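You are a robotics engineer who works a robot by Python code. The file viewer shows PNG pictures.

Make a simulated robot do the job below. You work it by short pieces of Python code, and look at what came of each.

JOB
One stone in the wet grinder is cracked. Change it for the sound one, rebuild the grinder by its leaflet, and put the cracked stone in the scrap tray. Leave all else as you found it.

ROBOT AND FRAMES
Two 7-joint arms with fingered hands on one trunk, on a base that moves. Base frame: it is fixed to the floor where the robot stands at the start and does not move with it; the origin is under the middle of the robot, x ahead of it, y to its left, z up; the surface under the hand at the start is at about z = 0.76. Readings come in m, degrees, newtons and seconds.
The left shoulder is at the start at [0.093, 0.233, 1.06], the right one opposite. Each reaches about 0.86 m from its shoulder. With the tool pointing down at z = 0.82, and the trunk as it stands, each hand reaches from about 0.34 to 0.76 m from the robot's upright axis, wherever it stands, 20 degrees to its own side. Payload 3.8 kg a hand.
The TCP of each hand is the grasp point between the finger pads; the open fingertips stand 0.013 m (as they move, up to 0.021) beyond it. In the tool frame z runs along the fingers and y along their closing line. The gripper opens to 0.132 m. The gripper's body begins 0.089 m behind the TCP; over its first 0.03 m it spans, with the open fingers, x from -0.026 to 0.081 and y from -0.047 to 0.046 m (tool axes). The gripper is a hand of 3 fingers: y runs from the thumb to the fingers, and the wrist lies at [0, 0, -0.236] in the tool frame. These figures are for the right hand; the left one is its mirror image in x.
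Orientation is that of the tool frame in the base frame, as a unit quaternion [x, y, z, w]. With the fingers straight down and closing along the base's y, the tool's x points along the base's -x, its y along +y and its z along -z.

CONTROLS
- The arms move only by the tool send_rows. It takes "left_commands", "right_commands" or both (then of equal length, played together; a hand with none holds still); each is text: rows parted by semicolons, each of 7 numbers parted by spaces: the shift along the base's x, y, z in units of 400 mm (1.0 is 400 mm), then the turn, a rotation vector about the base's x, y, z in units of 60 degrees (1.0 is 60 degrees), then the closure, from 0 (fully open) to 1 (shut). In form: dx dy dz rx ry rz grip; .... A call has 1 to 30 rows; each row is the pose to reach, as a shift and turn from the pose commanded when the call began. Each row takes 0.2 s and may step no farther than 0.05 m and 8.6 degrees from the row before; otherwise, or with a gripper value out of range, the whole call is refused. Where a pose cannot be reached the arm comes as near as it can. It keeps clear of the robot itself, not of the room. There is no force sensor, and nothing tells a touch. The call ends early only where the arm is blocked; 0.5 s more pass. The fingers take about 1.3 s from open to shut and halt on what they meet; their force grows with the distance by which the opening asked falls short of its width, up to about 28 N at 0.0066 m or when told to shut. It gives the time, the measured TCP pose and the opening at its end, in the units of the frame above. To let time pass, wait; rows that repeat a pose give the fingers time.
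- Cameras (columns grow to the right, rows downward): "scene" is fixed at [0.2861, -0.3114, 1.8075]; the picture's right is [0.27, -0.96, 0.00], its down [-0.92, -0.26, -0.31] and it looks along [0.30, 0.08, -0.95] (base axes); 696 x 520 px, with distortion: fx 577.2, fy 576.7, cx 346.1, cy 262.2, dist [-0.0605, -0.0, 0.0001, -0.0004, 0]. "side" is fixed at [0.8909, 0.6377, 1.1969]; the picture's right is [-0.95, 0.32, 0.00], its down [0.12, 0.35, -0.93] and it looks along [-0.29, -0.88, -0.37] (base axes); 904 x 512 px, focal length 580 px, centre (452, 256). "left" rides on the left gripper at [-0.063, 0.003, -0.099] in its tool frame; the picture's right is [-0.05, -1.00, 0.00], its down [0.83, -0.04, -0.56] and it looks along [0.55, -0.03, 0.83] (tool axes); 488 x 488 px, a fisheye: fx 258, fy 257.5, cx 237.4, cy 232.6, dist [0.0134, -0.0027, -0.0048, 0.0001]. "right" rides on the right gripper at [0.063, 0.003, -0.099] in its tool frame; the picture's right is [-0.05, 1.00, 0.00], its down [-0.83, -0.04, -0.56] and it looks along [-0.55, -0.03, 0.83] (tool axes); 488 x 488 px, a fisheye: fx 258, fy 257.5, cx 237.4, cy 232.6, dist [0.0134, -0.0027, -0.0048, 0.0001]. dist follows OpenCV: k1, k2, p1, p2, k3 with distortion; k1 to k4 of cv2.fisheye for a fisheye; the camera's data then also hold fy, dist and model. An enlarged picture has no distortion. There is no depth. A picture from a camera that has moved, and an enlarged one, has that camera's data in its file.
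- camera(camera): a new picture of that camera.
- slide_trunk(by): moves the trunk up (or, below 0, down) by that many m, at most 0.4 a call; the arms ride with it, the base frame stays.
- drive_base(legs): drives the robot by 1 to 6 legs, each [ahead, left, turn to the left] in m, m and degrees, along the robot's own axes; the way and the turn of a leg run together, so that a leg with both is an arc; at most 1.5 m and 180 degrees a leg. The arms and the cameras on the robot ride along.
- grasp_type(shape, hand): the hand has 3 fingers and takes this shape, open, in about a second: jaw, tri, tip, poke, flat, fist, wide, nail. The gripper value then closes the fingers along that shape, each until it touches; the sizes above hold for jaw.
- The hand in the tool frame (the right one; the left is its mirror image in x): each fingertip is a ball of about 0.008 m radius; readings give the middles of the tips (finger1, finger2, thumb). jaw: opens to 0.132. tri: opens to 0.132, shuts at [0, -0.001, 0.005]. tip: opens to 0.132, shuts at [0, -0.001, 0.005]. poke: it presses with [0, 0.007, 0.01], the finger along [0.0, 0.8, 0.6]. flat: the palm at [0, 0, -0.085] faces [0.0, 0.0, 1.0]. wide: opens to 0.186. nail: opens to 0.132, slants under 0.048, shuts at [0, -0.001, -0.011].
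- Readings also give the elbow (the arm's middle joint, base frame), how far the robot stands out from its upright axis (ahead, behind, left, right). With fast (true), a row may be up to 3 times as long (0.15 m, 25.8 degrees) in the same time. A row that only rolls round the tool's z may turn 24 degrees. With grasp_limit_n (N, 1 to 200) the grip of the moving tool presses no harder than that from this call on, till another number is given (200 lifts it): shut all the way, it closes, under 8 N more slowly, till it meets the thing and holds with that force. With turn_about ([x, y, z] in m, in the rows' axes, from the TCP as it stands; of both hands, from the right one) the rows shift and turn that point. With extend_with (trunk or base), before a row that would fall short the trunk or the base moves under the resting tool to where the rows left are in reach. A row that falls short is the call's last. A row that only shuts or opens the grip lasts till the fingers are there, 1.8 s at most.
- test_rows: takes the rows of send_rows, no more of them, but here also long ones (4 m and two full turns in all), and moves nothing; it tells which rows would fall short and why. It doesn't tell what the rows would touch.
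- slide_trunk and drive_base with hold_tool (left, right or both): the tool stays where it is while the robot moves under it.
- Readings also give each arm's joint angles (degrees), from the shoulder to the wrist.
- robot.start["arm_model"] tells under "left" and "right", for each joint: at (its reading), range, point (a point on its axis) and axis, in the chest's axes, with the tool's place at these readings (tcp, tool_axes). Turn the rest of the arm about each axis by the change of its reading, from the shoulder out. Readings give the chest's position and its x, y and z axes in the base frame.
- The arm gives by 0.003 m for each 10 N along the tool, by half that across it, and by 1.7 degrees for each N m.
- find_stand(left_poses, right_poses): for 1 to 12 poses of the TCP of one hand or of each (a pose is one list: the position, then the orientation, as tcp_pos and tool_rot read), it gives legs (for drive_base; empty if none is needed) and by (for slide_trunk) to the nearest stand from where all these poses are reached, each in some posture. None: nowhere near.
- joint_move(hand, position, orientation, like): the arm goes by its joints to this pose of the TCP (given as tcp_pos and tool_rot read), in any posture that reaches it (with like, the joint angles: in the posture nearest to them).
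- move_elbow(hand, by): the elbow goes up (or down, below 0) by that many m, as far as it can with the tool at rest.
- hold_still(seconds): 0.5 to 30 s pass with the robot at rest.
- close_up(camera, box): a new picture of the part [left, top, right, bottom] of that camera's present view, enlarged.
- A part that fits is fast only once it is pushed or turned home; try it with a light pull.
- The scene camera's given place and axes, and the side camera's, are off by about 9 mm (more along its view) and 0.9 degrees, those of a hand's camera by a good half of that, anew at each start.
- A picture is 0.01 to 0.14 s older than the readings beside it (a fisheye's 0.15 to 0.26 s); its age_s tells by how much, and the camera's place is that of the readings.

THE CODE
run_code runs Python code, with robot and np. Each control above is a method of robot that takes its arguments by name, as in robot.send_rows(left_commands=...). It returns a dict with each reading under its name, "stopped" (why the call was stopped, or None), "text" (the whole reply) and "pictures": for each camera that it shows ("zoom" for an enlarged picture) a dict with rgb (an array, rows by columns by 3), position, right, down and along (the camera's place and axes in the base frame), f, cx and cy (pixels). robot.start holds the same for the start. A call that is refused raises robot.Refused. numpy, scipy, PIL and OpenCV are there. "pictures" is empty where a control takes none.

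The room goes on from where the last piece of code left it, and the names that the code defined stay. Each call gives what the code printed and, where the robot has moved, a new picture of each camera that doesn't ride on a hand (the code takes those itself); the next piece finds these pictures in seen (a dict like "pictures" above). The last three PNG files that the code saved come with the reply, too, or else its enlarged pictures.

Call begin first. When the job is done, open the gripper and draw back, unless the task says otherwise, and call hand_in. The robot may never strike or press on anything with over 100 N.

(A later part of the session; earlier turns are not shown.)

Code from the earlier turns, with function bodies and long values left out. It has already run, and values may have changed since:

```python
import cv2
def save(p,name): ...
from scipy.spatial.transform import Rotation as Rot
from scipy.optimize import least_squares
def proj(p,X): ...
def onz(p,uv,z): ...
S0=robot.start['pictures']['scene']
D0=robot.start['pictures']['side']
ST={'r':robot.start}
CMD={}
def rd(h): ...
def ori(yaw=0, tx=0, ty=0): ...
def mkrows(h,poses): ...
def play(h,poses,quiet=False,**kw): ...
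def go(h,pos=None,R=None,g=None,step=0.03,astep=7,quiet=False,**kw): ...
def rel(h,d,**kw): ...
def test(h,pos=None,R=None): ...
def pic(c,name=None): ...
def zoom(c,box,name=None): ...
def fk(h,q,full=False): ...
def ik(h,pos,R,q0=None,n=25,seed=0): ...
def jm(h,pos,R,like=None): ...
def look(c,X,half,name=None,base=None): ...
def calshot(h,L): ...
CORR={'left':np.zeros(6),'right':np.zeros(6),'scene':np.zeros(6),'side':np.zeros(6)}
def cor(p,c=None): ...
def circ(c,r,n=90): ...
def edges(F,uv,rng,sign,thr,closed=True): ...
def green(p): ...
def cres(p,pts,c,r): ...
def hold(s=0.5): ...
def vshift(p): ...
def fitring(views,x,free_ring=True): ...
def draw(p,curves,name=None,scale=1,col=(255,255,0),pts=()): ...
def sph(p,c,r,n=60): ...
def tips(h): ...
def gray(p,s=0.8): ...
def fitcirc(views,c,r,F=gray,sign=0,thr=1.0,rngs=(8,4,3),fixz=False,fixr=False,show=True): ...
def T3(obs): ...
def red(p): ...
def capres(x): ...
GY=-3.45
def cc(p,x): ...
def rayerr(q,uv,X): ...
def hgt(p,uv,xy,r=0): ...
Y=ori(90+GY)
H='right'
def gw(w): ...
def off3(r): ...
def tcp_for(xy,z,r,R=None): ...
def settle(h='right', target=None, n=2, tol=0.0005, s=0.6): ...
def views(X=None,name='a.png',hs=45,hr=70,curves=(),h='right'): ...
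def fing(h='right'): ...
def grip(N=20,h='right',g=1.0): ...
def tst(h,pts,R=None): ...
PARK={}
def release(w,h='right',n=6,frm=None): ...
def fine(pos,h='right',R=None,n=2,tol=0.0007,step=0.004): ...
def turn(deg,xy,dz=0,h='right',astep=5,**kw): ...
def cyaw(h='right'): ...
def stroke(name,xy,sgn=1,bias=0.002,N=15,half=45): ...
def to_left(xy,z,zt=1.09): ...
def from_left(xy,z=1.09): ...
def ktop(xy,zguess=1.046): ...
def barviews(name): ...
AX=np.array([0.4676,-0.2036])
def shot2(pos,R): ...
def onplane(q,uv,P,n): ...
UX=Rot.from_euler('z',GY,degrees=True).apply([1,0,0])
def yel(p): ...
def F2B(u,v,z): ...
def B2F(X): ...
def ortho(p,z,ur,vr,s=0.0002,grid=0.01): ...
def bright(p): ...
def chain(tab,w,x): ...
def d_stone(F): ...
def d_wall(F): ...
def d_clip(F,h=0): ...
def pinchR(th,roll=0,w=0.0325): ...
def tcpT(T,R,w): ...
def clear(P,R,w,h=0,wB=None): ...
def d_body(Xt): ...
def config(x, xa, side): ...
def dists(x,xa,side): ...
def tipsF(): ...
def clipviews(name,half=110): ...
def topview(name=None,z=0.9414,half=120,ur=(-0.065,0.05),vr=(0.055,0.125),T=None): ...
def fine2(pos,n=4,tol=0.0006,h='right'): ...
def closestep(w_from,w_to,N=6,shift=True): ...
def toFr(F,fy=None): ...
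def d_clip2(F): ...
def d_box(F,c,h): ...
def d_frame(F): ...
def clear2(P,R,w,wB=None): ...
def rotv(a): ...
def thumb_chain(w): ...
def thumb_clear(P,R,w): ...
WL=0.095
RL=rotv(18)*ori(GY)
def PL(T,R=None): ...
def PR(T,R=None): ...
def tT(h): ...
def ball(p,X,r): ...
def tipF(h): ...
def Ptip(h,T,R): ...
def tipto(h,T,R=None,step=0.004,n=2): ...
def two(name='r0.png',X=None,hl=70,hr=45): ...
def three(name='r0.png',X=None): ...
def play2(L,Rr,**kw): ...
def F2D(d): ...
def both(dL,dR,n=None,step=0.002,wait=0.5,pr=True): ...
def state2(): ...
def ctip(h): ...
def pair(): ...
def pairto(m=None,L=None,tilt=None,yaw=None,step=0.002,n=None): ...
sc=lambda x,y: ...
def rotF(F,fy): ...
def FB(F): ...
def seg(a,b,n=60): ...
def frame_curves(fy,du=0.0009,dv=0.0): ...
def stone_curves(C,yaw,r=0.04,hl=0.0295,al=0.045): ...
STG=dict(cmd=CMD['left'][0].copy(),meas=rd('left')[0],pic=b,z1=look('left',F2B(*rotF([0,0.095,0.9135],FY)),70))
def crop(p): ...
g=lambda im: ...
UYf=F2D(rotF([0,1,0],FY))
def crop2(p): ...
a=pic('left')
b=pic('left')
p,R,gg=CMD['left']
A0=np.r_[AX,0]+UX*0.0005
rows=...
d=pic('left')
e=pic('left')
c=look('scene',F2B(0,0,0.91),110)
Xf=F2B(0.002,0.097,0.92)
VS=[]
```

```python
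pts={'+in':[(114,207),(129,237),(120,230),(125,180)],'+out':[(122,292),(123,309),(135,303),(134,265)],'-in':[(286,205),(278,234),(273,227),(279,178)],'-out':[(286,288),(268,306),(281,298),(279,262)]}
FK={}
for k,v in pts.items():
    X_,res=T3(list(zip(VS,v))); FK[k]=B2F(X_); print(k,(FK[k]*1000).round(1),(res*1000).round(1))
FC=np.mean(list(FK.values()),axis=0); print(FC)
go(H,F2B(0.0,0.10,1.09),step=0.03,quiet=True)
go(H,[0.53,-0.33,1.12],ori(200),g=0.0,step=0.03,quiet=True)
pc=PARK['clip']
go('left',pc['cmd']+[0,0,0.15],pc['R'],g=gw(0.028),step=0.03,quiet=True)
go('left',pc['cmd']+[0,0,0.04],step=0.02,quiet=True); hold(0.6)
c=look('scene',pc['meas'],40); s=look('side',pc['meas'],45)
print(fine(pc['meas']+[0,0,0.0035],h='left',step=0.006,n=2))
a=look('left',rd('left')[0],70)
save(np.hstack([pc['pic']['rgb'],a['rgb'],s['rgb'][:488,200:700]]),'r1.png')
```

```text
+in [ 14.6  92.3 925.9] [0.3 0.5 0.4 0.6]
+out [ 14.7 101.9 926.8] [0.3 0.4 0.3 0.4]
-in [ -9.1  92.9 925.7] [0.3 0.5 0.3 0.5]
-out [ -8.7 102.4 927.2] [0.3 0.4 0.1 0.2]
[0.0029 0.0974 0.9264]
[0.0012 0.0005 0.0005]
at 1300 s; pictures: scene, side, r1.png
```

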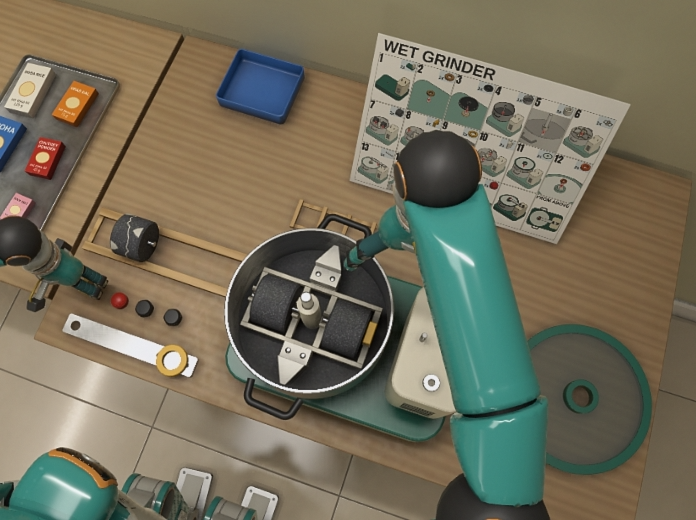

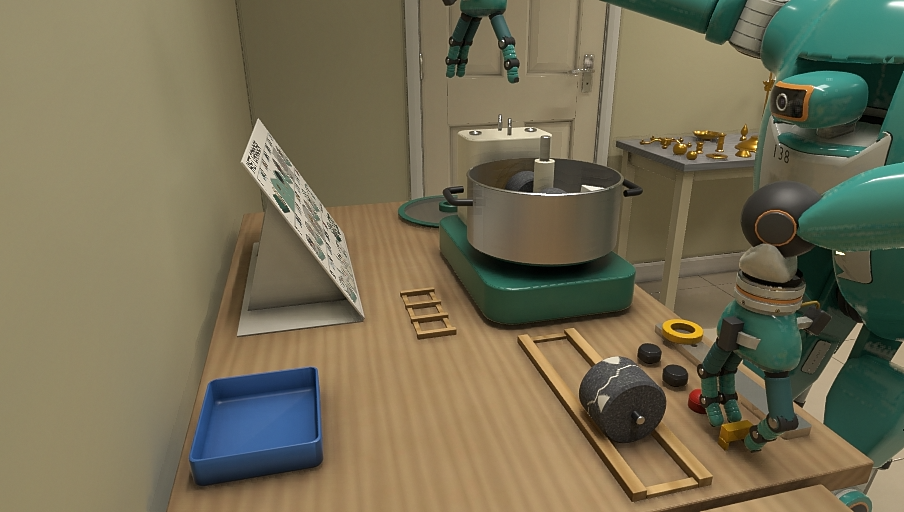

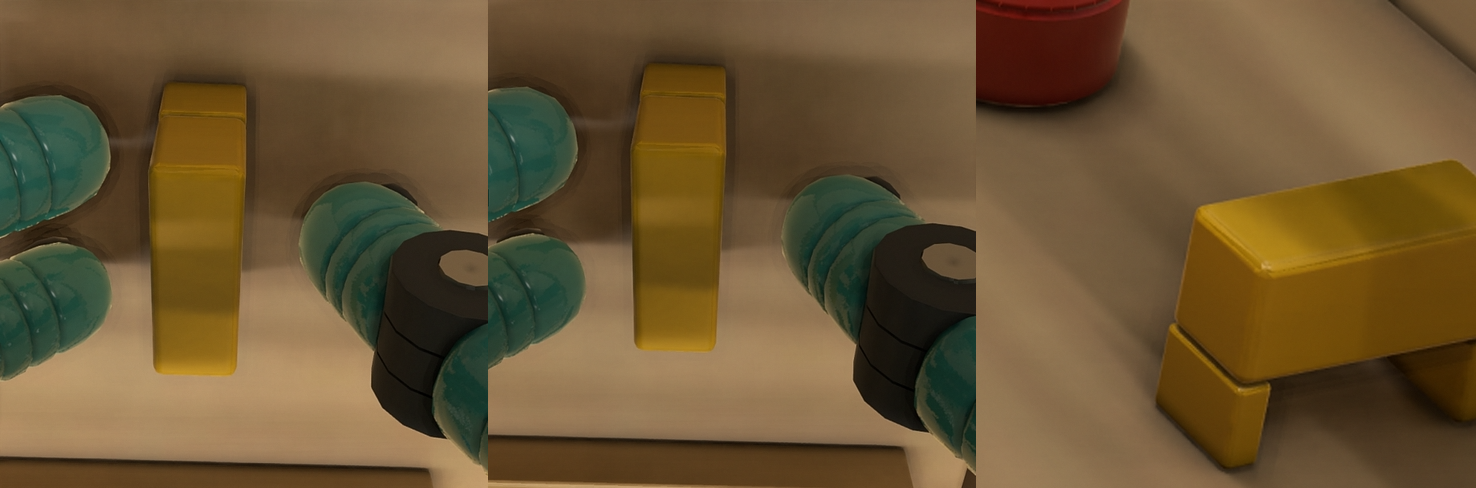

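```python
rel('left',[0,0,-0.0012],step=0.001,quiet=True); hold(0.5)
p,R,_=CMD['left']
play('left',[(p,R,gw(w)) for w in (0.022,0.019,0.016,0.014,0.012,0.010)],quiet=True,grasp_limit_n=6)
grip(10,'left'); zg=rd('left')[0][2]; print(zg)
rel('left',[0,0,0.012],step=0.002,quiet=True); rel('left',[0,0,0.26],step=0.025,quiet=True)
FY=-1.2
CS=rotF([0,0.066,0],FY)+[0.0005,0,0]
YC=ori(GY+FY+180)
go('left',F2B(CS[0],CS[1]+0.01,1.055),YC,step=0.025,quiet=True)
print(fine(F2B(CS[0],CS[1],0.992),h='left',step=0.008,n=2), ST['r']['left_joint angles'])
Xs=F2B(CS[0],CS[1],0.968)
a=look('left',rd('left')[0],80); s=look('side',Xs,45)
stone_c=FB(rotF(np.c_[0.0395*np.sin(np.linspace(-1,1,120)),np.full(120,0.066),0.9135+0.0395*np.cos(np.linspace(-1,1,120))],FY)+[0.0003,0,0])
save(np.hstack([a['rgb'],draw(s,[stone_c])[:488,150:800]]),'r1.png')
```

```text
w 0.0102 [[-0.0116, 0.013, 0.0048], [0.0125, 0.0122, 0.0049], [-0.0003, -0.0125, 0.0034]] tcp [0.442, 0.2377, 0.7838] err [ 0.9 -1.5  0.2] [ 0.11 -0.12 -0.01]
0.7838
[-0.0012  0.0001  0.001 ] [108.4, 8.8, -74.7, 55.9, -84.1, 90.5, 154.8]
at 1318 s; pictures: scene, side, r1.png
```

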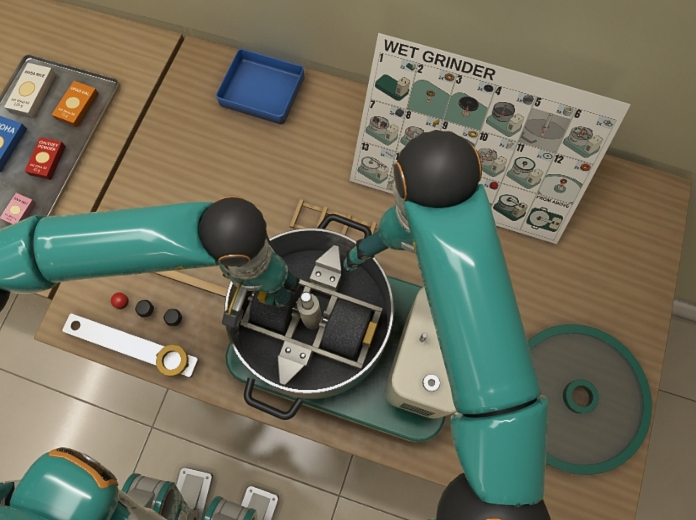

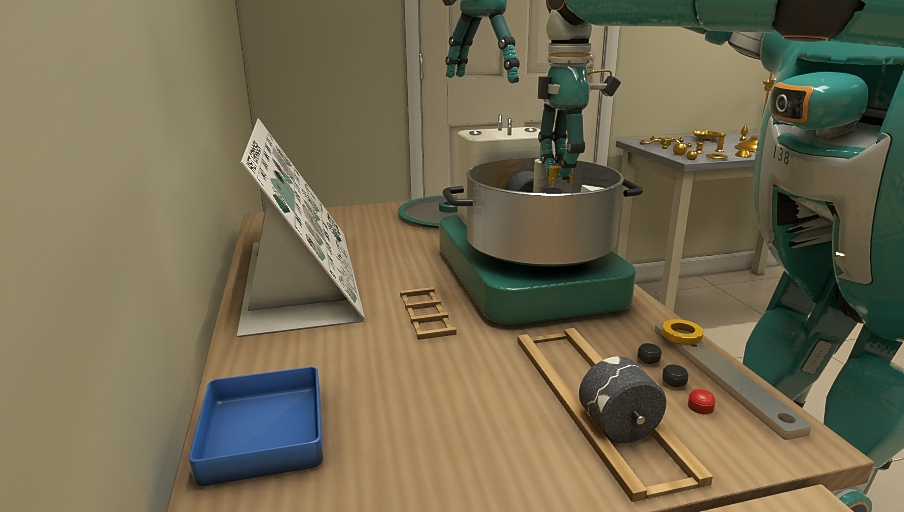

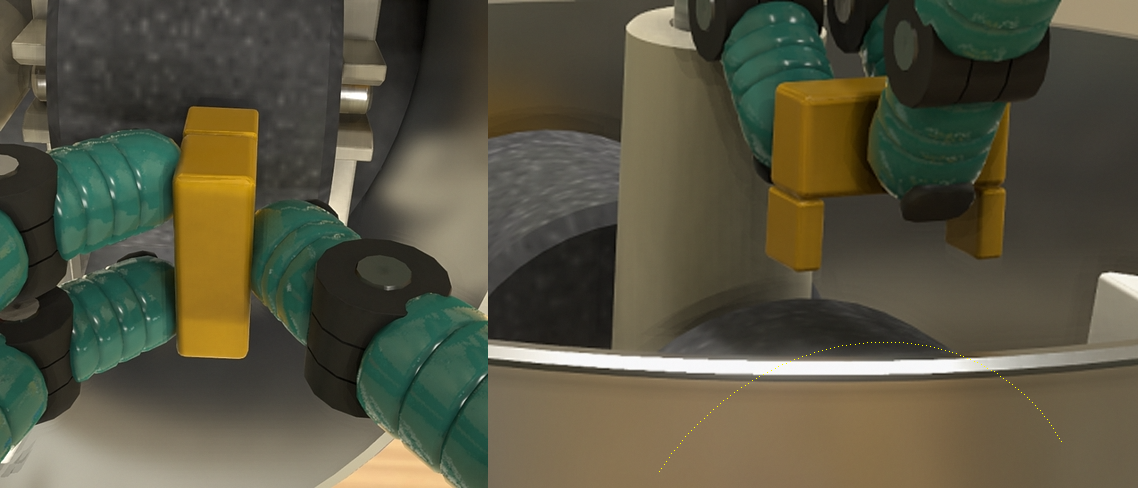

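```python
YC=ori(GY+FY+180-1.5)
go('left',CMD['left'][0]+[0,0,-0.010],YC,step=0.002,quiet=True); hold(0.5)
ims=[]
for dz in (0.003,0.002,0.0015,0.001):
    rel('left',[0,0,-dz],step=0.001,quiet=True); hold(0.6); print(rd('left')[0],CMD['left'][0])
    ims.append(draw(look('side',Xs,45),[stone_c])[100:420,350:750])
save(np.vstack([np.hstack(ims[:2]),np.hstack(ims[2:])]),'r1.png')
look('left',rd('left')[0],80,'r2.png');
```

```text
[ 0.4742 -0.1371  0.9791] [ 0.4739 -0.1358  0.9792]
[ 0.474  -0.1366  0.9773] [ 0.4739 -0.1358  0.9772]
[ 0.4739 -0.1376  0.9757] [ 0.4739 -0.1358  0.9757]
[ 0.4739 -0.1374  0.9753] [ 0.4739 -0.1358  0.9747]
at 1325 s; pictures: scene, side, r1.png, r2.png
```

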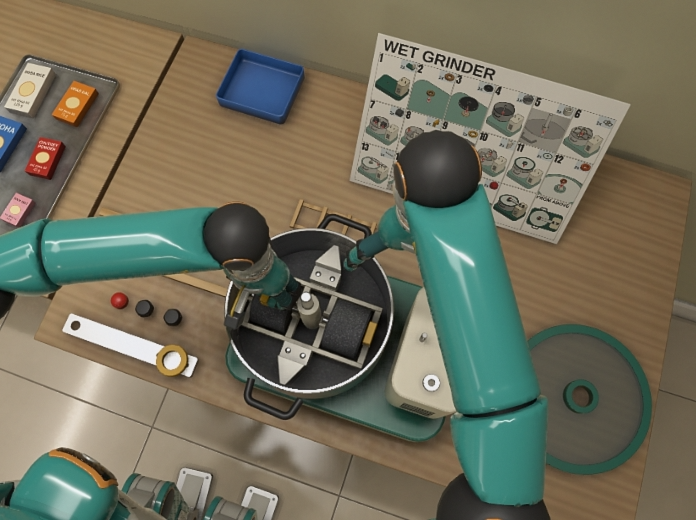

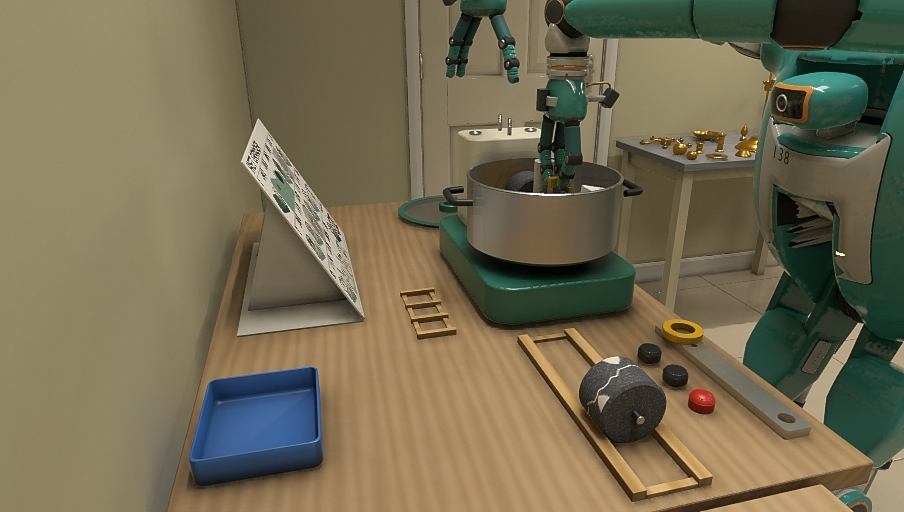

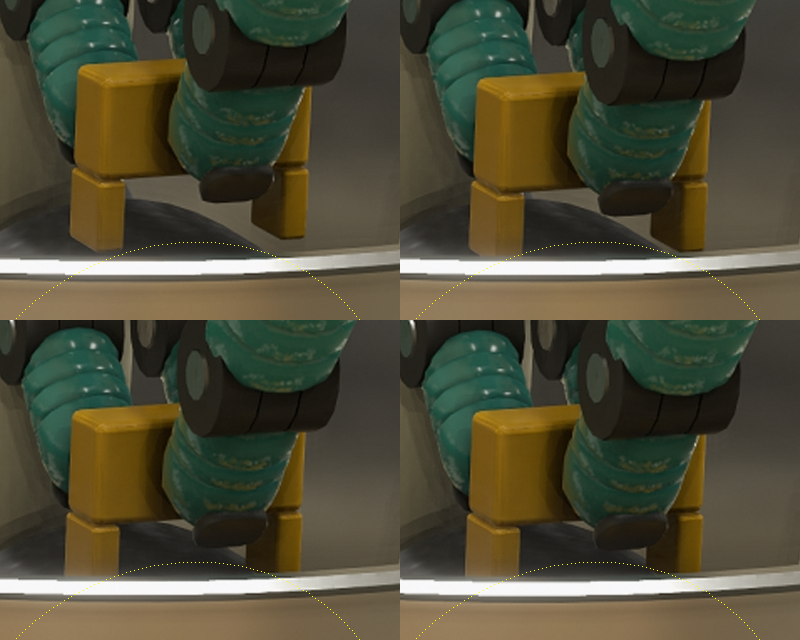

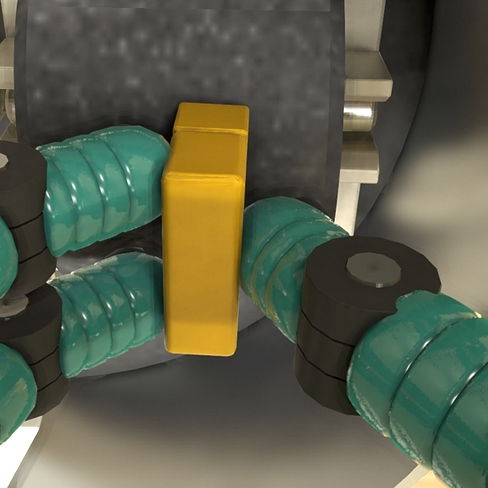

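```python
rel('left',[0,0,-0.0014],step=0.0007,quiet=True); hold(0.6); print(rd('left')[0])
i1=draw(look('side',Xs,45),[stone_c])[100:420,350:750]
release(0.026,'left',n=8)
i2=draw(look('side',Xs,45),[stone_c])[100:420,350:750]
save(np.hstack([i1,i2]),'r1.png')
rel('left',[0,0.001,0.03],step=0.005,quiet=True); rel('left',[0,0.012,0.08],step=0.02,quiet=True)
go('left',F2B(-0.01,0.12,1.09),ori(90),g=gw(WL),astep=8,quiet=True,grasp_limit_n=28)
go('left',F2B(-0.03,0.15,1.08),ori(10),astep=8,quiet=True); hold(0.5)
s=look('side',Xs,45); c=look('scene',Xs,40)
save(np.hstack([s['rgb'][:,200:750],c['rgb'][:512,100:600]]),'r2.png')
```

```text
[ 0.4737 -0.1374  0.9752]
at 1338 s; pictures: scene, side, r1.png, r2.png
```

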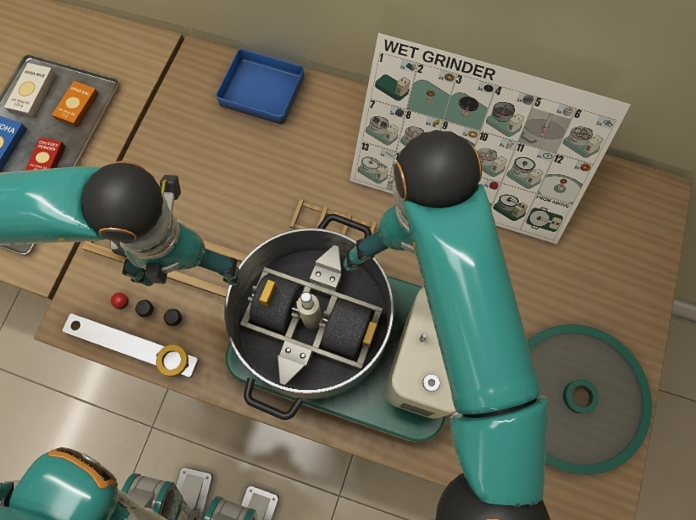

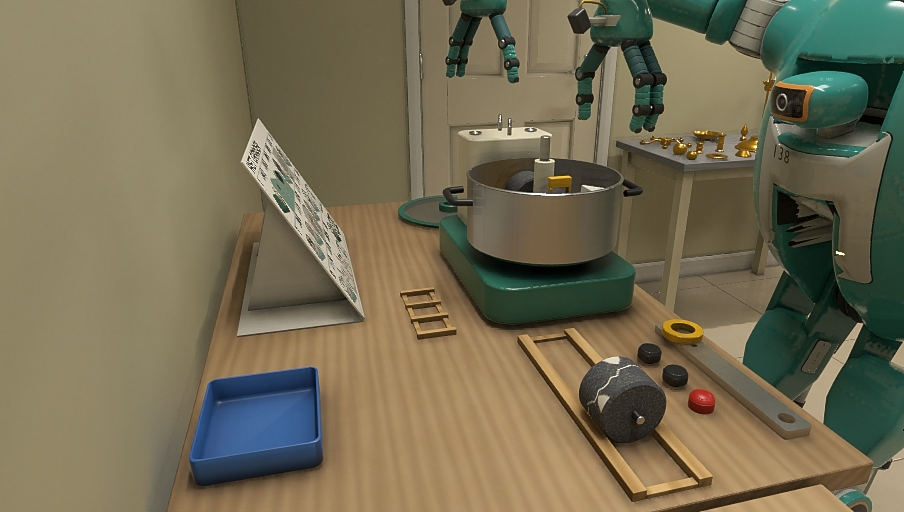

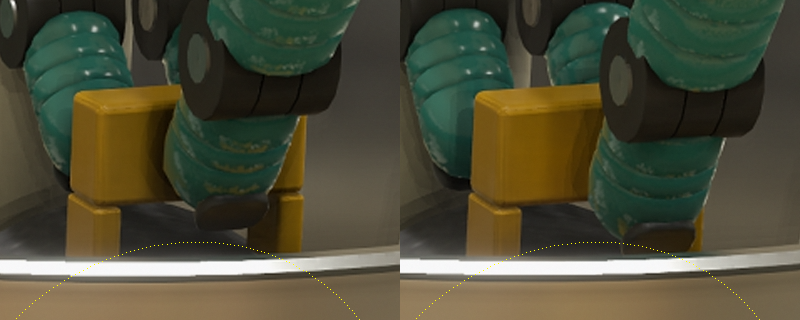

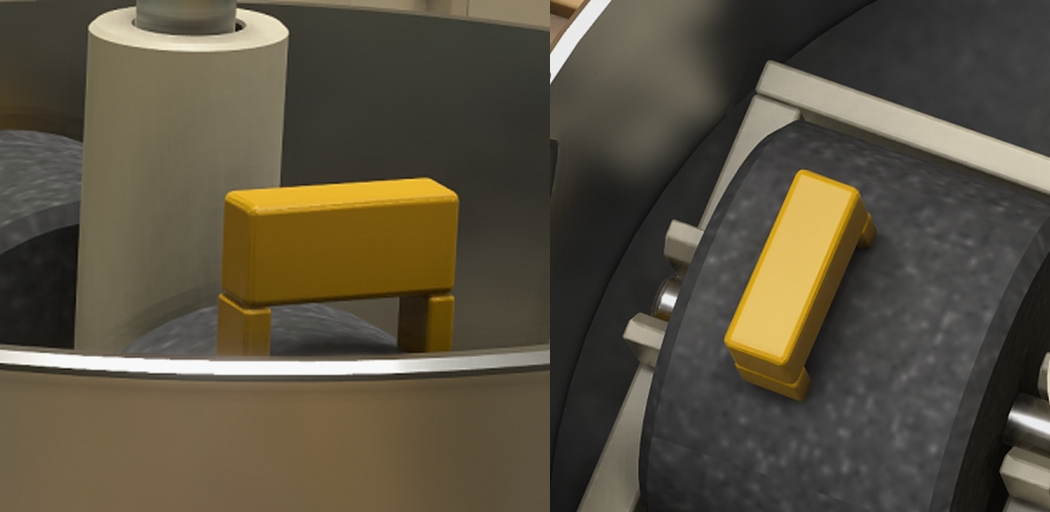

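```python
o={}
for k,obs in {'top out +':[(s,(248+200,211)),(c,(800-450,169))],'top out -':[(s,(459+200,196)),(c,(724-450,346))],'top in -':[(s,(431+200,179)),(c,(785-450,364))],'top in +':[(s,(224+200,194)),(c,(860-450,190))]}.items():
    X_,res=T3(obs); o[k]=B2F(X_); print(k,(B2F(X_)*1000).round(1),(res*1000).round(1))
Cc=np.mean(list(o.values()),axis=0); e=(o['top out +']+o['top in +']-o['top out -']-o['top in -']); cy=np.degrees(np.arctan2(e[1],e[0])); ct=np.degrees(np.arctan2(e[2],e[0])); print(Cc,cy,ct)
RL2=Rot.from_rotvec(-UX*np.radians(5))*RL; RR2=rotv(8)*ori(266)
print(RL2.apply([0,0,-1]),B2F(np.r_[AX,0]+RR2.apply([0,1,0])))
m=Cc+[0.0028,0.0015,-0.006]; d=np.array([np.cos(np.radians(cy)),np.sin(np.radians(cy)),0.015])
go(H,[0.56,-0.20,1.10],ori(262),g=0.0,step=0.03,quiet=True,grasp_limit_n=28)
go(H,Ptip(H,m+d*0.040+[0,0,0.05],RR2),RR2,step=0.02,quiet=True)
go('left',Ptip('left',m-d*0.042+[0,0,0.05],RL2),RL2,step=0.02,quiet=True)
tipto(H,m+d*0.033,RR2,step=0.006,n=0); tipto('left',m-d*0.033,RL2,step=0.006,n=0)
print(pair(),ST['r']['left_gripper_width'])
a,b,c=three('r1.png',Xs); s=look('side',Xs,45,'r2.png')
```

```text
top out + [ 18.9  71.3 976. ] [0.1 0.1]
top out - [-15.1  72.2 976.2] [0.1 0.1]
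top in - [-15.1  61.2 976.3] [0.3 0.3]
top in + [ 18.3  60.1 976. ] [0.2 0.2]
[0.0017 0.0662 0.9761] -1.7751081208913444 -0.5532279618001454
[-0.3035  0.1013  0.9474] [ 0.9902 -0.0096  0.1392]
right tip [ 39.   67.8 969. ] err [ 1.5  1.1 -1.6] thumb [0.0, -0.076, 0.0042]
left tip [-28.2  67.3 968.6] err [ 0.2 -1.4 -1. ] thumb [-0.0006, -0.0563, 0.0038]
(array([0.0045, 0.0677, 0.9701]), np.float64(0.06600742458239071), np.float64(0.8593722436447214), np.float64(-1.7751081208913837)) 0.0954
at 1348 s; pictures: scene, side, r1.png, r2.png
```

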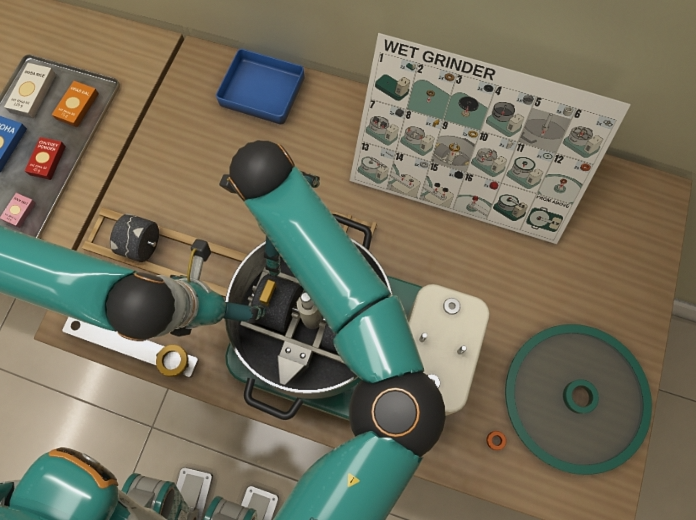

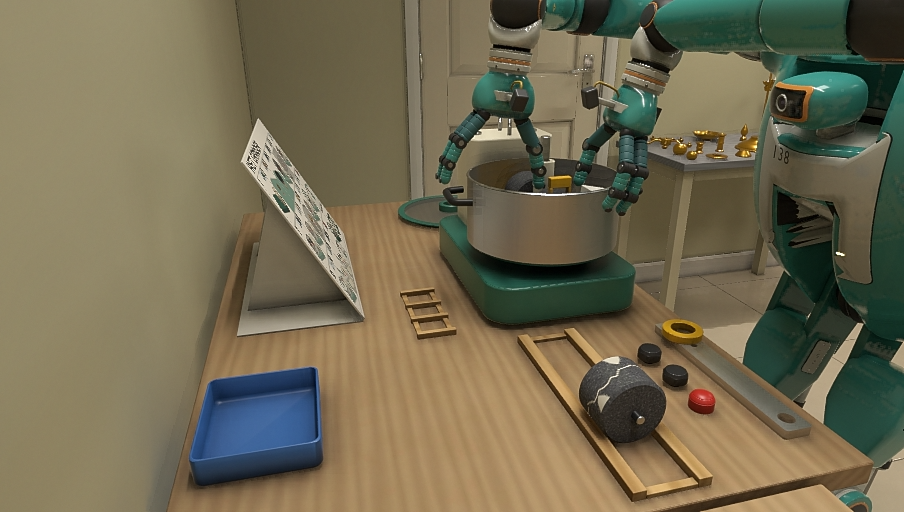

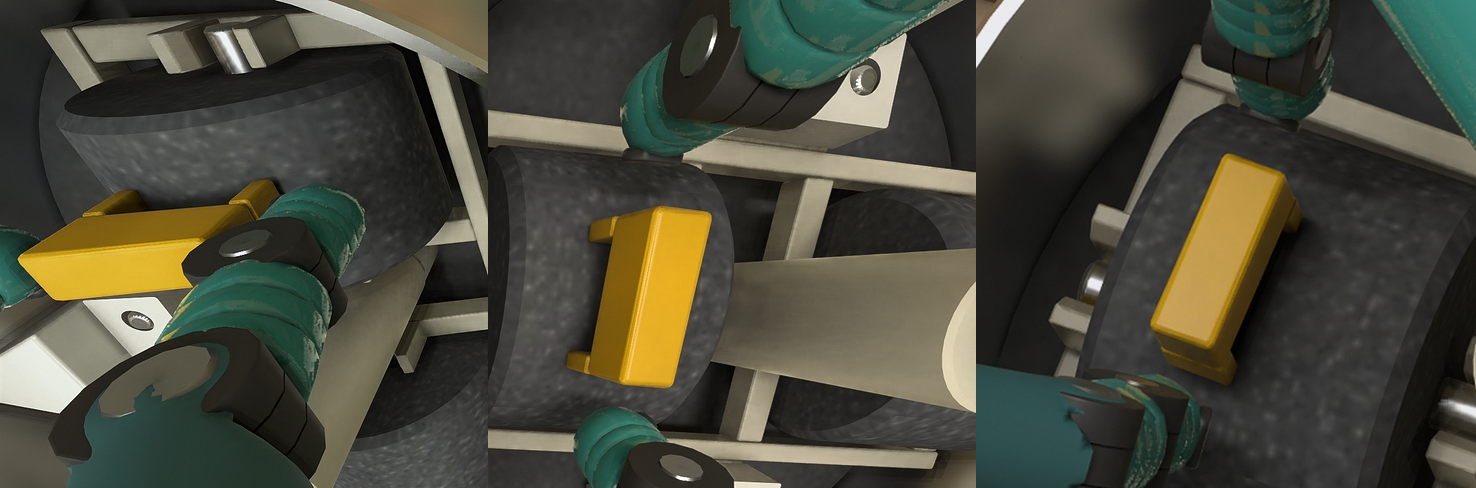

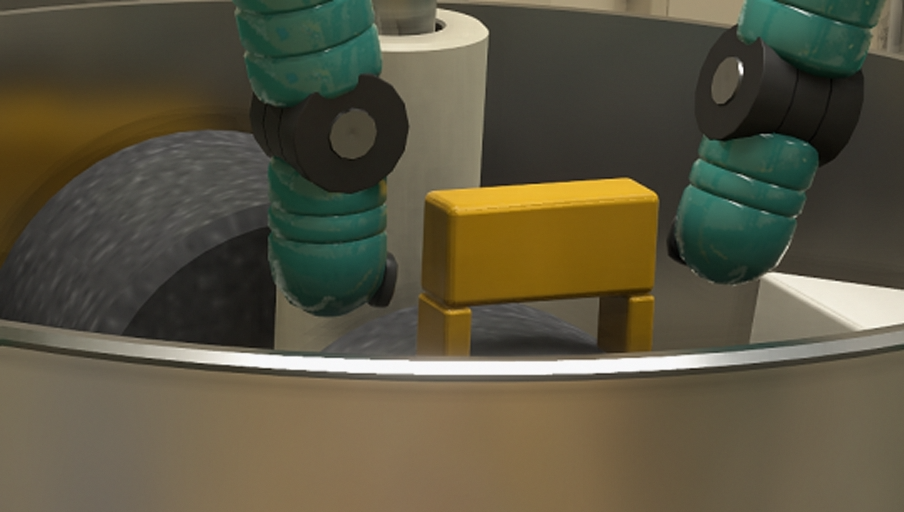

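```python
pairto([0.0030,0.0680,0.9703],L=0.056,n=5)
pairto(L=0.051,n=6)
s1=look('side',Xs,45)
pairto(L=0.0445,n=7)
s2=look('side',Xs,45)
pairto([0.0030,0.0680,0.986],step=0.0015)
Xs2=F2B(0.002,0.066,0.98)
s=look('side',Xs2,45); a,b,c=three('r1.png',Xs2)
save(np.hstack([s1['rgb'][:,230:830],s2['rgb'][:,230:830],s['rgb'][:,230:830]]),'r2.png')
```

```text
L [-24.   68.2 970.1] R [ 31.8  68.2 970.4] dist 55.7 tilt 0.3 dv 0.1 | Rthumb [  0.  -76.    4.2] w 130.3 Lthumb [ -0.6 -56.3   3.8] | errL [ 0.8 -0.7  0.4] errR [ 0.8  1.  -0.3]
L [-21.6  65.8 970.5] R [ 30.   69.1 970.1] dist 51.7 tilt -0.5 dv 3.3 | Rthumb [  0.  -76.    3.8] w 130.3 Lthumb [ -0.6 -56.3   3.8] | errL [ 0.6 -3.   0.7] errR [ 1.5  1.8 -0.6]
L [-21.2  67.3 969.2] R [ 27.8  68.6 971.4] dist 49.0 tilt 2.5 dv 1.2 | Rthumb [  0.1 -73.6   4. ] w 129.8 Lthumb [  0.1 -57.4   4.3] | errL [-1.7 -1.3 -0.5] errR [2.5 1.1 1. ]
L [-21.6  66.1 984.7] R [ 27.   68.3 985.6] dist 48.6 tilt 1.0 dv 2.2 | Rthumb [ -0.3 -74.5   4.9] w 131.0 Lthumb [  0.1 -57.4   4.3] | errL [-1.9 -2.6 -0.6] errR [ 1.6  0.7 -0.3]
at 1358 s; pictures: scene, side, r1.png, r2.png
```

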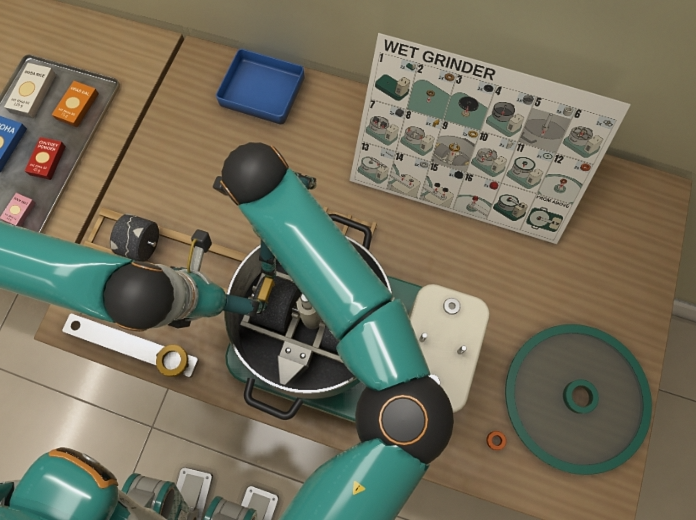

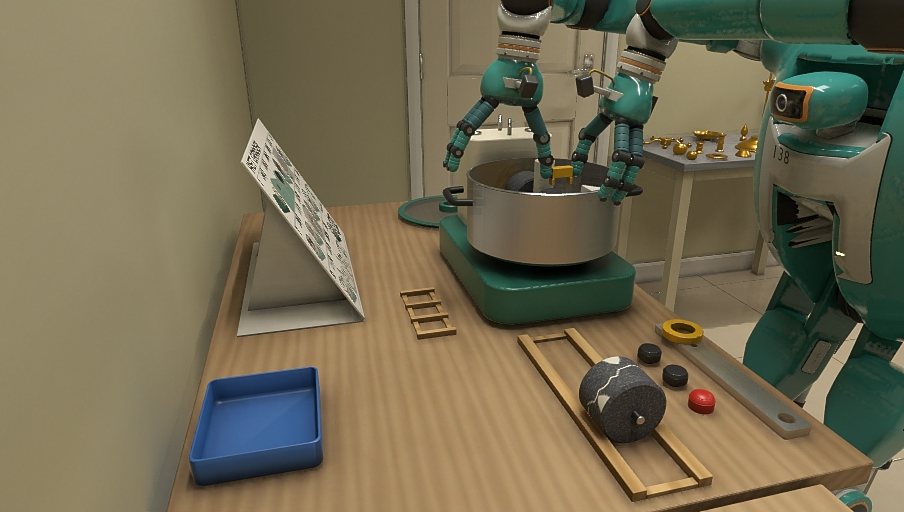

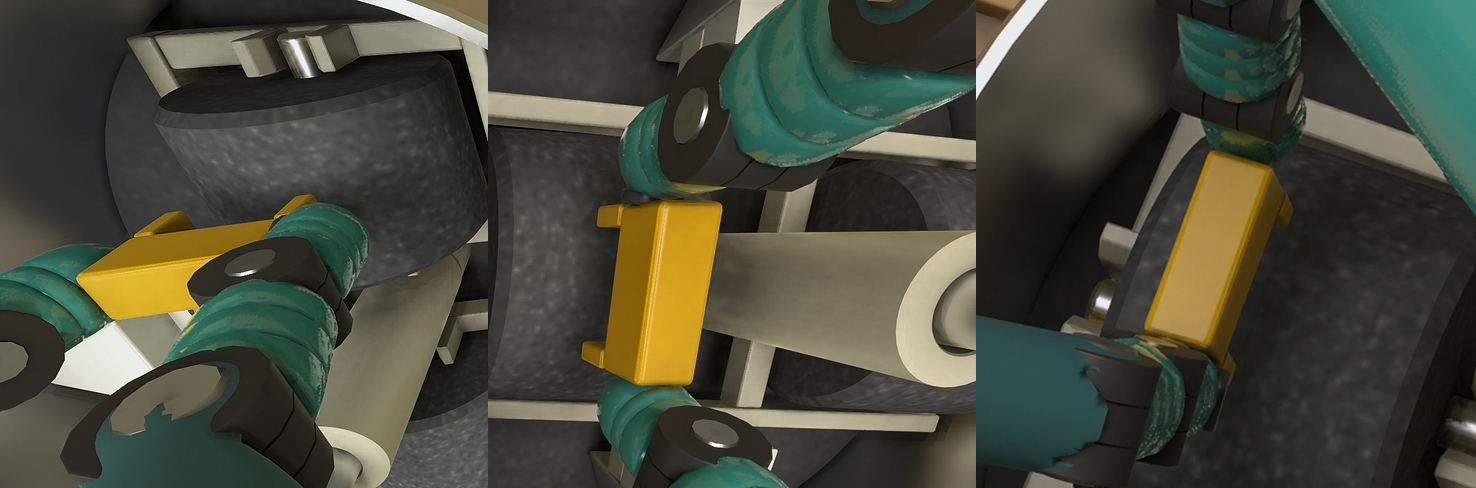

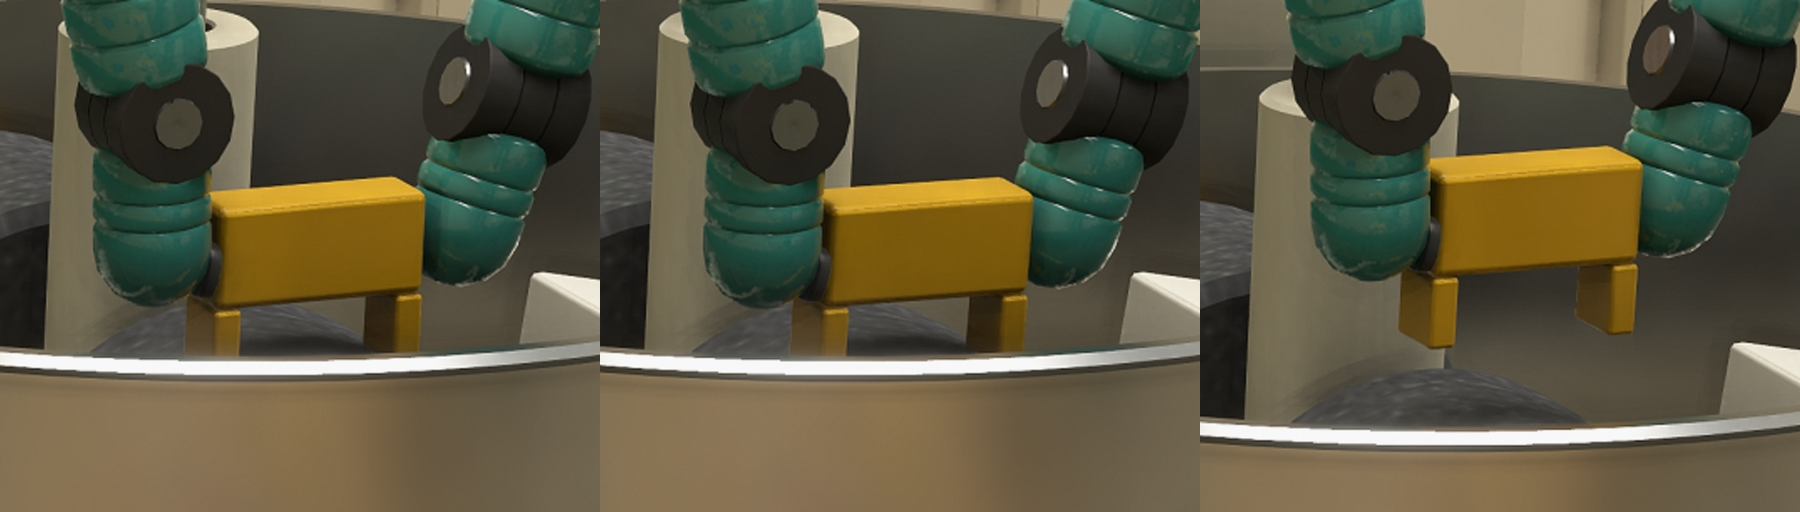

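```python
pairto([0.0040,0.1008,0.984],step=0.002)
Xs2=F2B(0.002,0.099,0.978)
s=look('side',Xs2,45,'r2.png'); a,b,c=three('r1.png',F2B(0.002,0.099,0.965))
```

```text
L [-20.6  99.8 982.3] R [ 29.1 100.3 983.3] dist 49.8 tilt 1.1 dv 0.5 | Rthumb [ -0.3 -74.5   4.9] w 131.0 Lthumb [  0.1 -57.4   4.3] | errL [-2.  -1.6 -1. ] errR [ 2.8 -0.1 -0.6]
at 1362 s; pictures: scene, side, r2.png, r1.png
```

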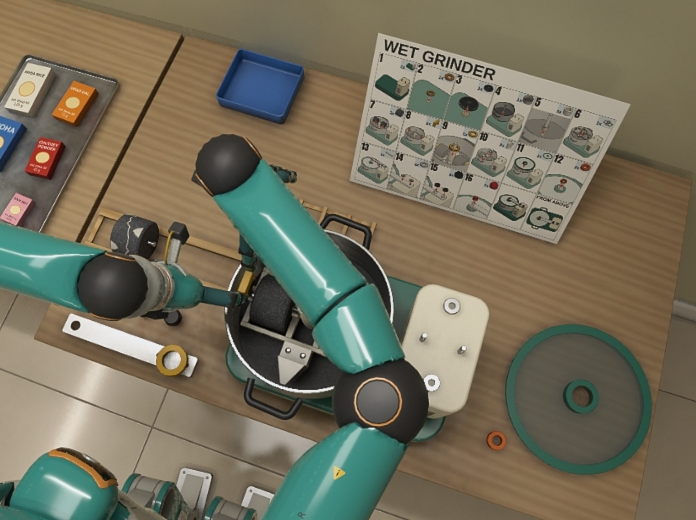

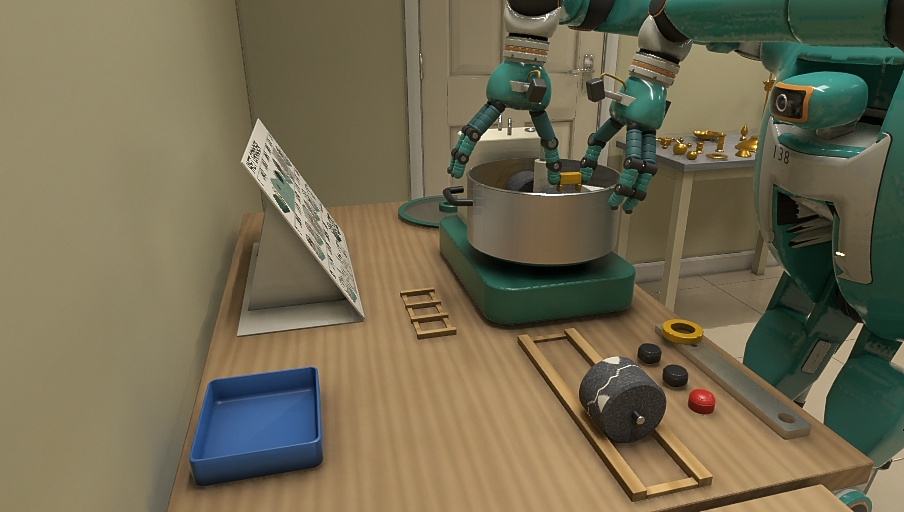

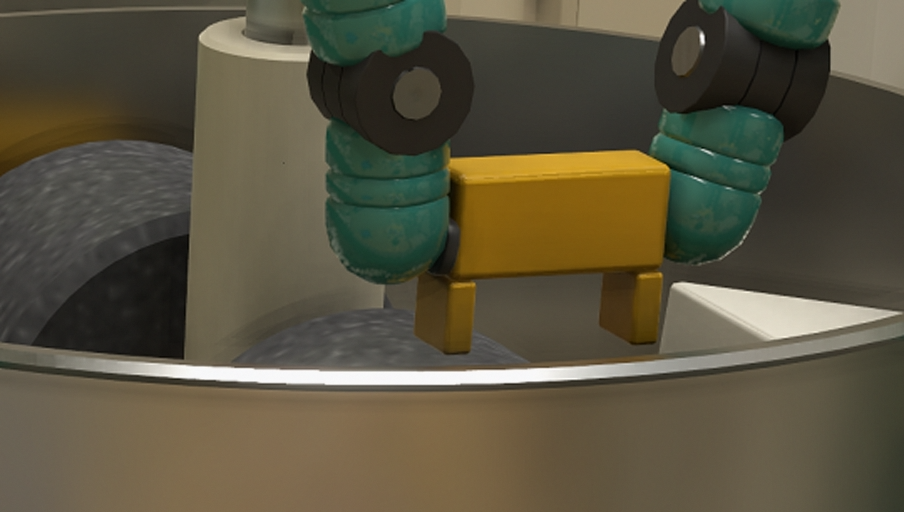

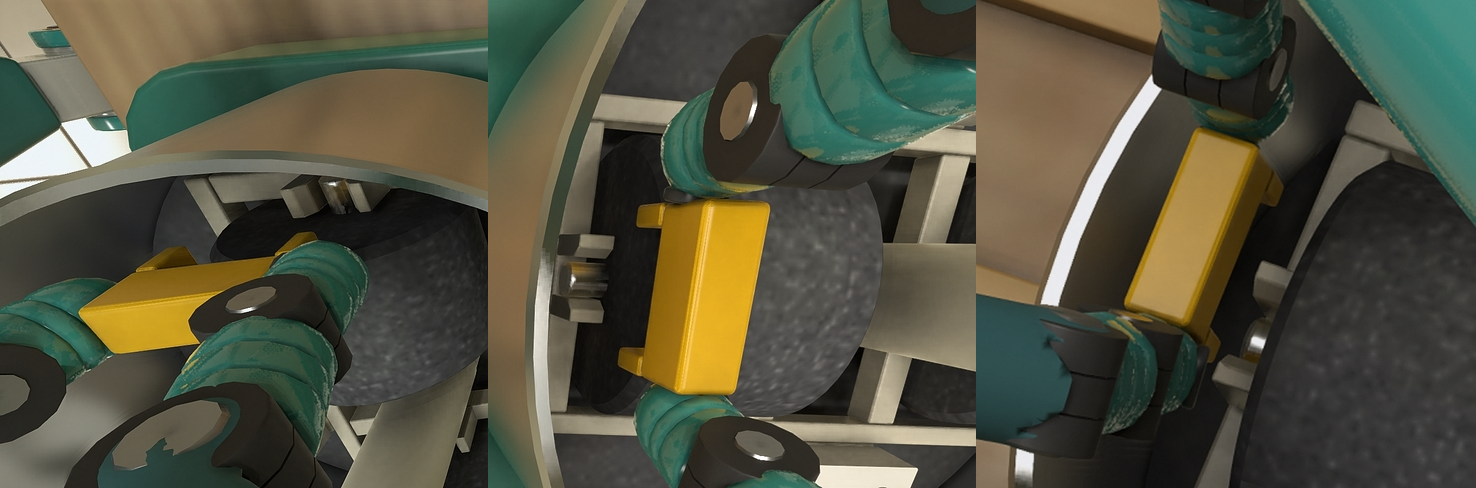

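```python
lc=lambda x,y:(x-488,y)
def clip_pts(x):
    R=Rot.from_euler('zyx',[x[3],-x[4],x[5]],degrees=True); h=0.0168; w=0.0056
    L={'to+':[h,w,0],'to-':[-h,w,0],'ti+':[h,-w,0],'ti-':[-h,-w,0],'lo+':[h,w,-0.0255],'lo-':[-h,w,-0.0255],'li+':[h,-w,-0.0255],'li-':[-h,-w,-0.0255]}
    return {k:F2B(*(x[:3]+R.apply(v))) for k,v in L.items()}
def fitclip(obs,x0):
    def f(x):
        P=clip_pts(x); return np.concatenate([(proj(q,P[k])-uv)*np.linalg.norm(P[k]-q['position'])/q['f']*1000 for q,k,uv in obs]+[0.01*(x[3:]-x0[3:])])
    r_=least_squares(f,x0,x_scale=[0.001]*3+[1]*3); print('clip',(r_.x[:3]*1000).round(1),'yaw,tilt,roll',r_.x[3:].round(1),'rms',np.sqrt((r_.fun**2).mean()).round(2)); return r_.x
qs,qc,qa=cor(s),cor(c),cor(a)
obs=[(qs,'to+',(460,183)),(qs,'to-',(669,168)),(qs,'ti-',(639,150)),(qs,'lo+',(444,353)),(qs,'lo-',(657,343)),(qs,'li+',(416,337)),
(qc,'to+',sc(1198,127)),(qc,'ti+',sc(1259,146)),(qc,'to-',sc(1125,304)),(qc,'ti-',sc(1186,323)),(qc,'li+',sc(1284,185)),(qc,'li-',sc(1213,361))]
x=fitclip(obs,np.array([0.002,0.099,0.99,0,0,0.]))
x2=fitclip(obs+[(qa,'to-',(80,311)),(qa,'ti-',(113,353)),(qa,'lo-',(165,247)),(qa,'lo+',(299,233))],x)
print(pair())
for k,uv in (('+in',sc(1300,262)),('-out',sc(1211,374)),('+out',sc(1262,260))): print(k,(B2F(onz(qc,uv,0.9262))*1000).round(1),(FK[k]*1000).round(1))
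P=clip_pts(x)
ob=[(P['to+'],lc(706,200)),(P['ti+'],lc(770,204)),(P['to-'],lc(678,393)),(P['ti-'],lc(736,392)),(P['lo+'],lc(640,205)),(P['lo-'],lc(620,371)),
(F2B(*FK['+in']),lc(614,237)),(F2B(*FK['+out']),lc(585,234)),(F2B(*FK['-in']),lc(601,322)),(F2B(*FK['-out']),lc(573,321))]
def f(cc): q=cor(b,cc); return np.concatenate([proj(q,X_)-uv for X_,uv in ob]+[cc[:3]/0.004,cc[3:]/0.008])
r_=least_squares(f,np.zeros(6),x_scale=0.005); print(r_.x,r_.fun[:20].round(1)); CL=r_.x
```

```text
clip [  2.2  99.4 989.5] yaw,tilt,roll [-0.   0.3 -0.2] rms 0.28
clip [  1.8  98.8 990. ] yaw,tilt,roll [ 1.2 -0.   0.5] rms 0.84
(array([0.004 , 0.1008, 0.984 ]), np.float64(0.04449999999999994), np.float64(0.8593722436443901), np.float64(-1.775108120891241))
+in [ 15.2  94.9 926.2] [ 14.6  92.3 925.9]
-out [ -9.6 102.6 926.2] [ -8.7 102.4 927.2]
+out [ 13.4 101.7 926.2] [ 14.7 101.9 926.8]
[ 0.0027 -0.0035  0.005   0.0053  0.0281  0.0141] [ 1.9 -0.6 -0.9 -1.5  0.1  0.7 -1.4  2.1 -1.1  2.8 -0.9 -4.2  1.8 -1.1 -1.7 -0.1  2.6  1.2  0.4  0.6]
at 1362 s; pictures: none, as the robot has not moved
```

```python
CORR['left']=CL*0.0
pairto([0.0042,0.1004,0.965],yaw=-2.8,step=0.002)
pairto([0.0042,0.1000,0.9485],step=0.0015)
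def three2(name,X,hr=55,hl=55):
    a=look('right',X,hr); b=look('left',X,hl); c=look('scene',X,40)
    save(np.hstack([g(a['rgb']),g(b['rgb']),g(c['rgb'][16:504,100:600])]),name); return a,b,c
a,b,c=three2('r1.png',F2B(0.002,0.099,0.935))
```

```text
L [-19.3  99.  965. ] R [ 28.1 100.8 964.1] dist 47.5 tilt -1.1 dv 1.8 | Rthumb [ -0.2 -72.9   5. ] w 131.0 Lthumb [  0.1 -57.4   4.3] | errL [-1.  -2.5  0.7] errR [ 1.6  1.1 -0.8]
L [-19.2  99.1 949.1] R [ 28.9 101.2 949.5] dist 48.1 tilt 0.4 dv 2.1 | Rthumb [  0.5 -73.5   4.9] w 131.0 Lthumb [  0.  -56.    3.5] | errL [-0.8 -2.   1.2] errR [2.4 2.1 1.1]
at 1369 s; pictures: scene, side, r1.png
```

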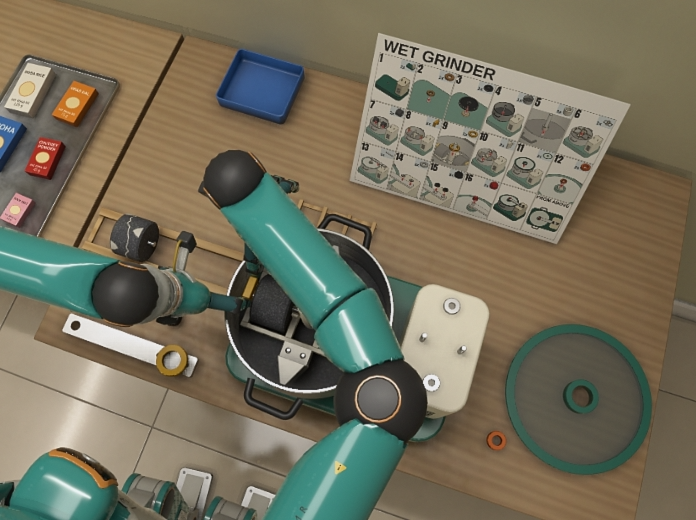

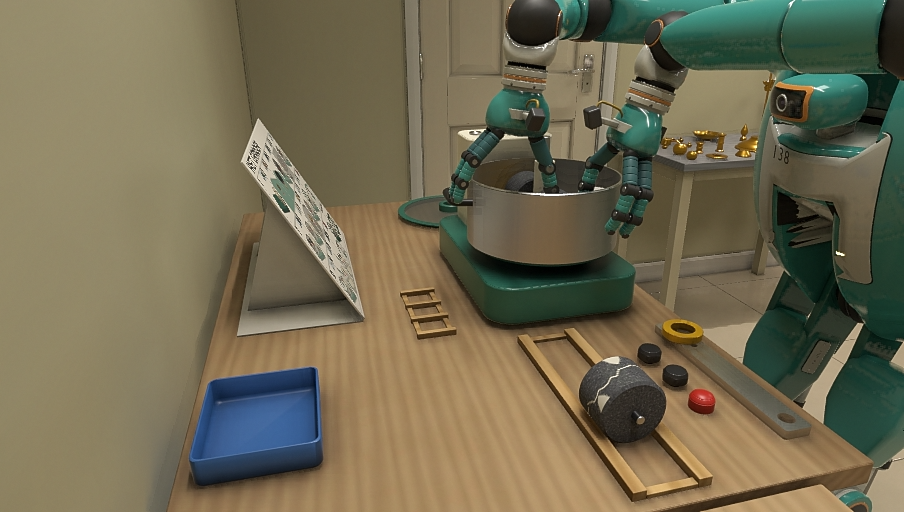

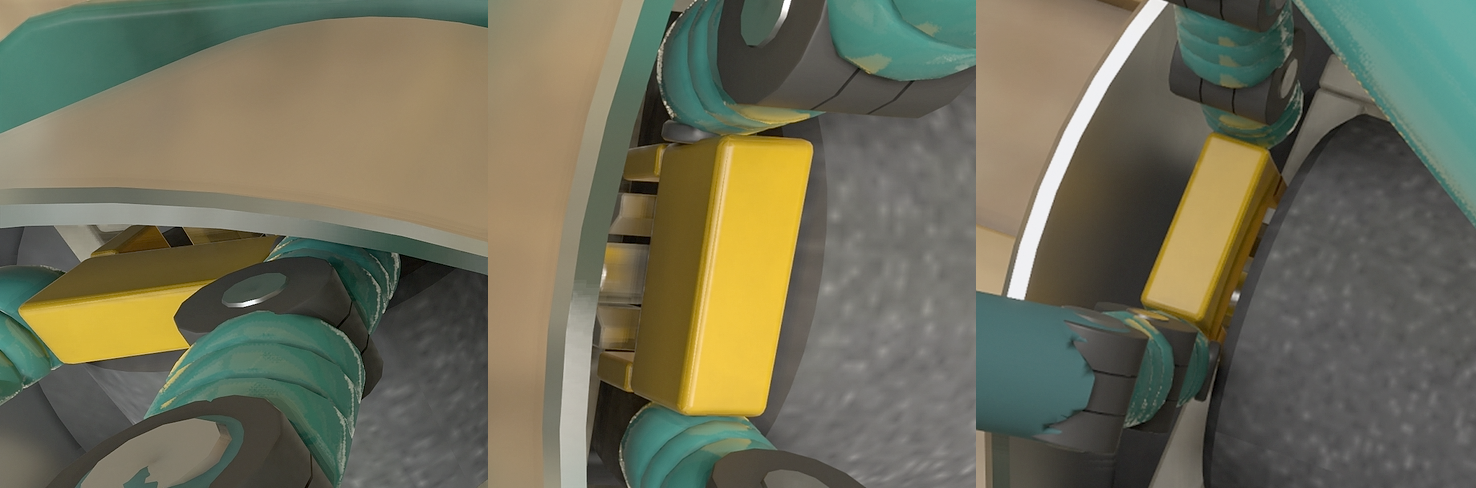

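```python
pairto([0.0031,0.1000,0.9473],n=3)
def lz(name=None,X=None,h=40):
    b=look('left',F2B(0.001,0.101,0.928) if X is None else X,h); im=g(cv2.resize(b['rgb'],None,fx=1.5,fy=1.5,interpolation=cv2.INTER_CUBIC))
    if name: save(im,name)
    return im
lz('r1.png');
```

```text
L [-19.6  98.6 947.1] R [ 28.2 101.2 947.7] dist 47.9 tilt 0.7 dv 2.6 | Rthumb [ -0.6 -74.6   5.1] w 130.6 Lthumb [ -0.2 -57.2   4.2] | errL [-0.2 -2.5  0.4] errR [2.8 2.  0.5]
at 1370 s; pictures: scene, side, r1.png
```

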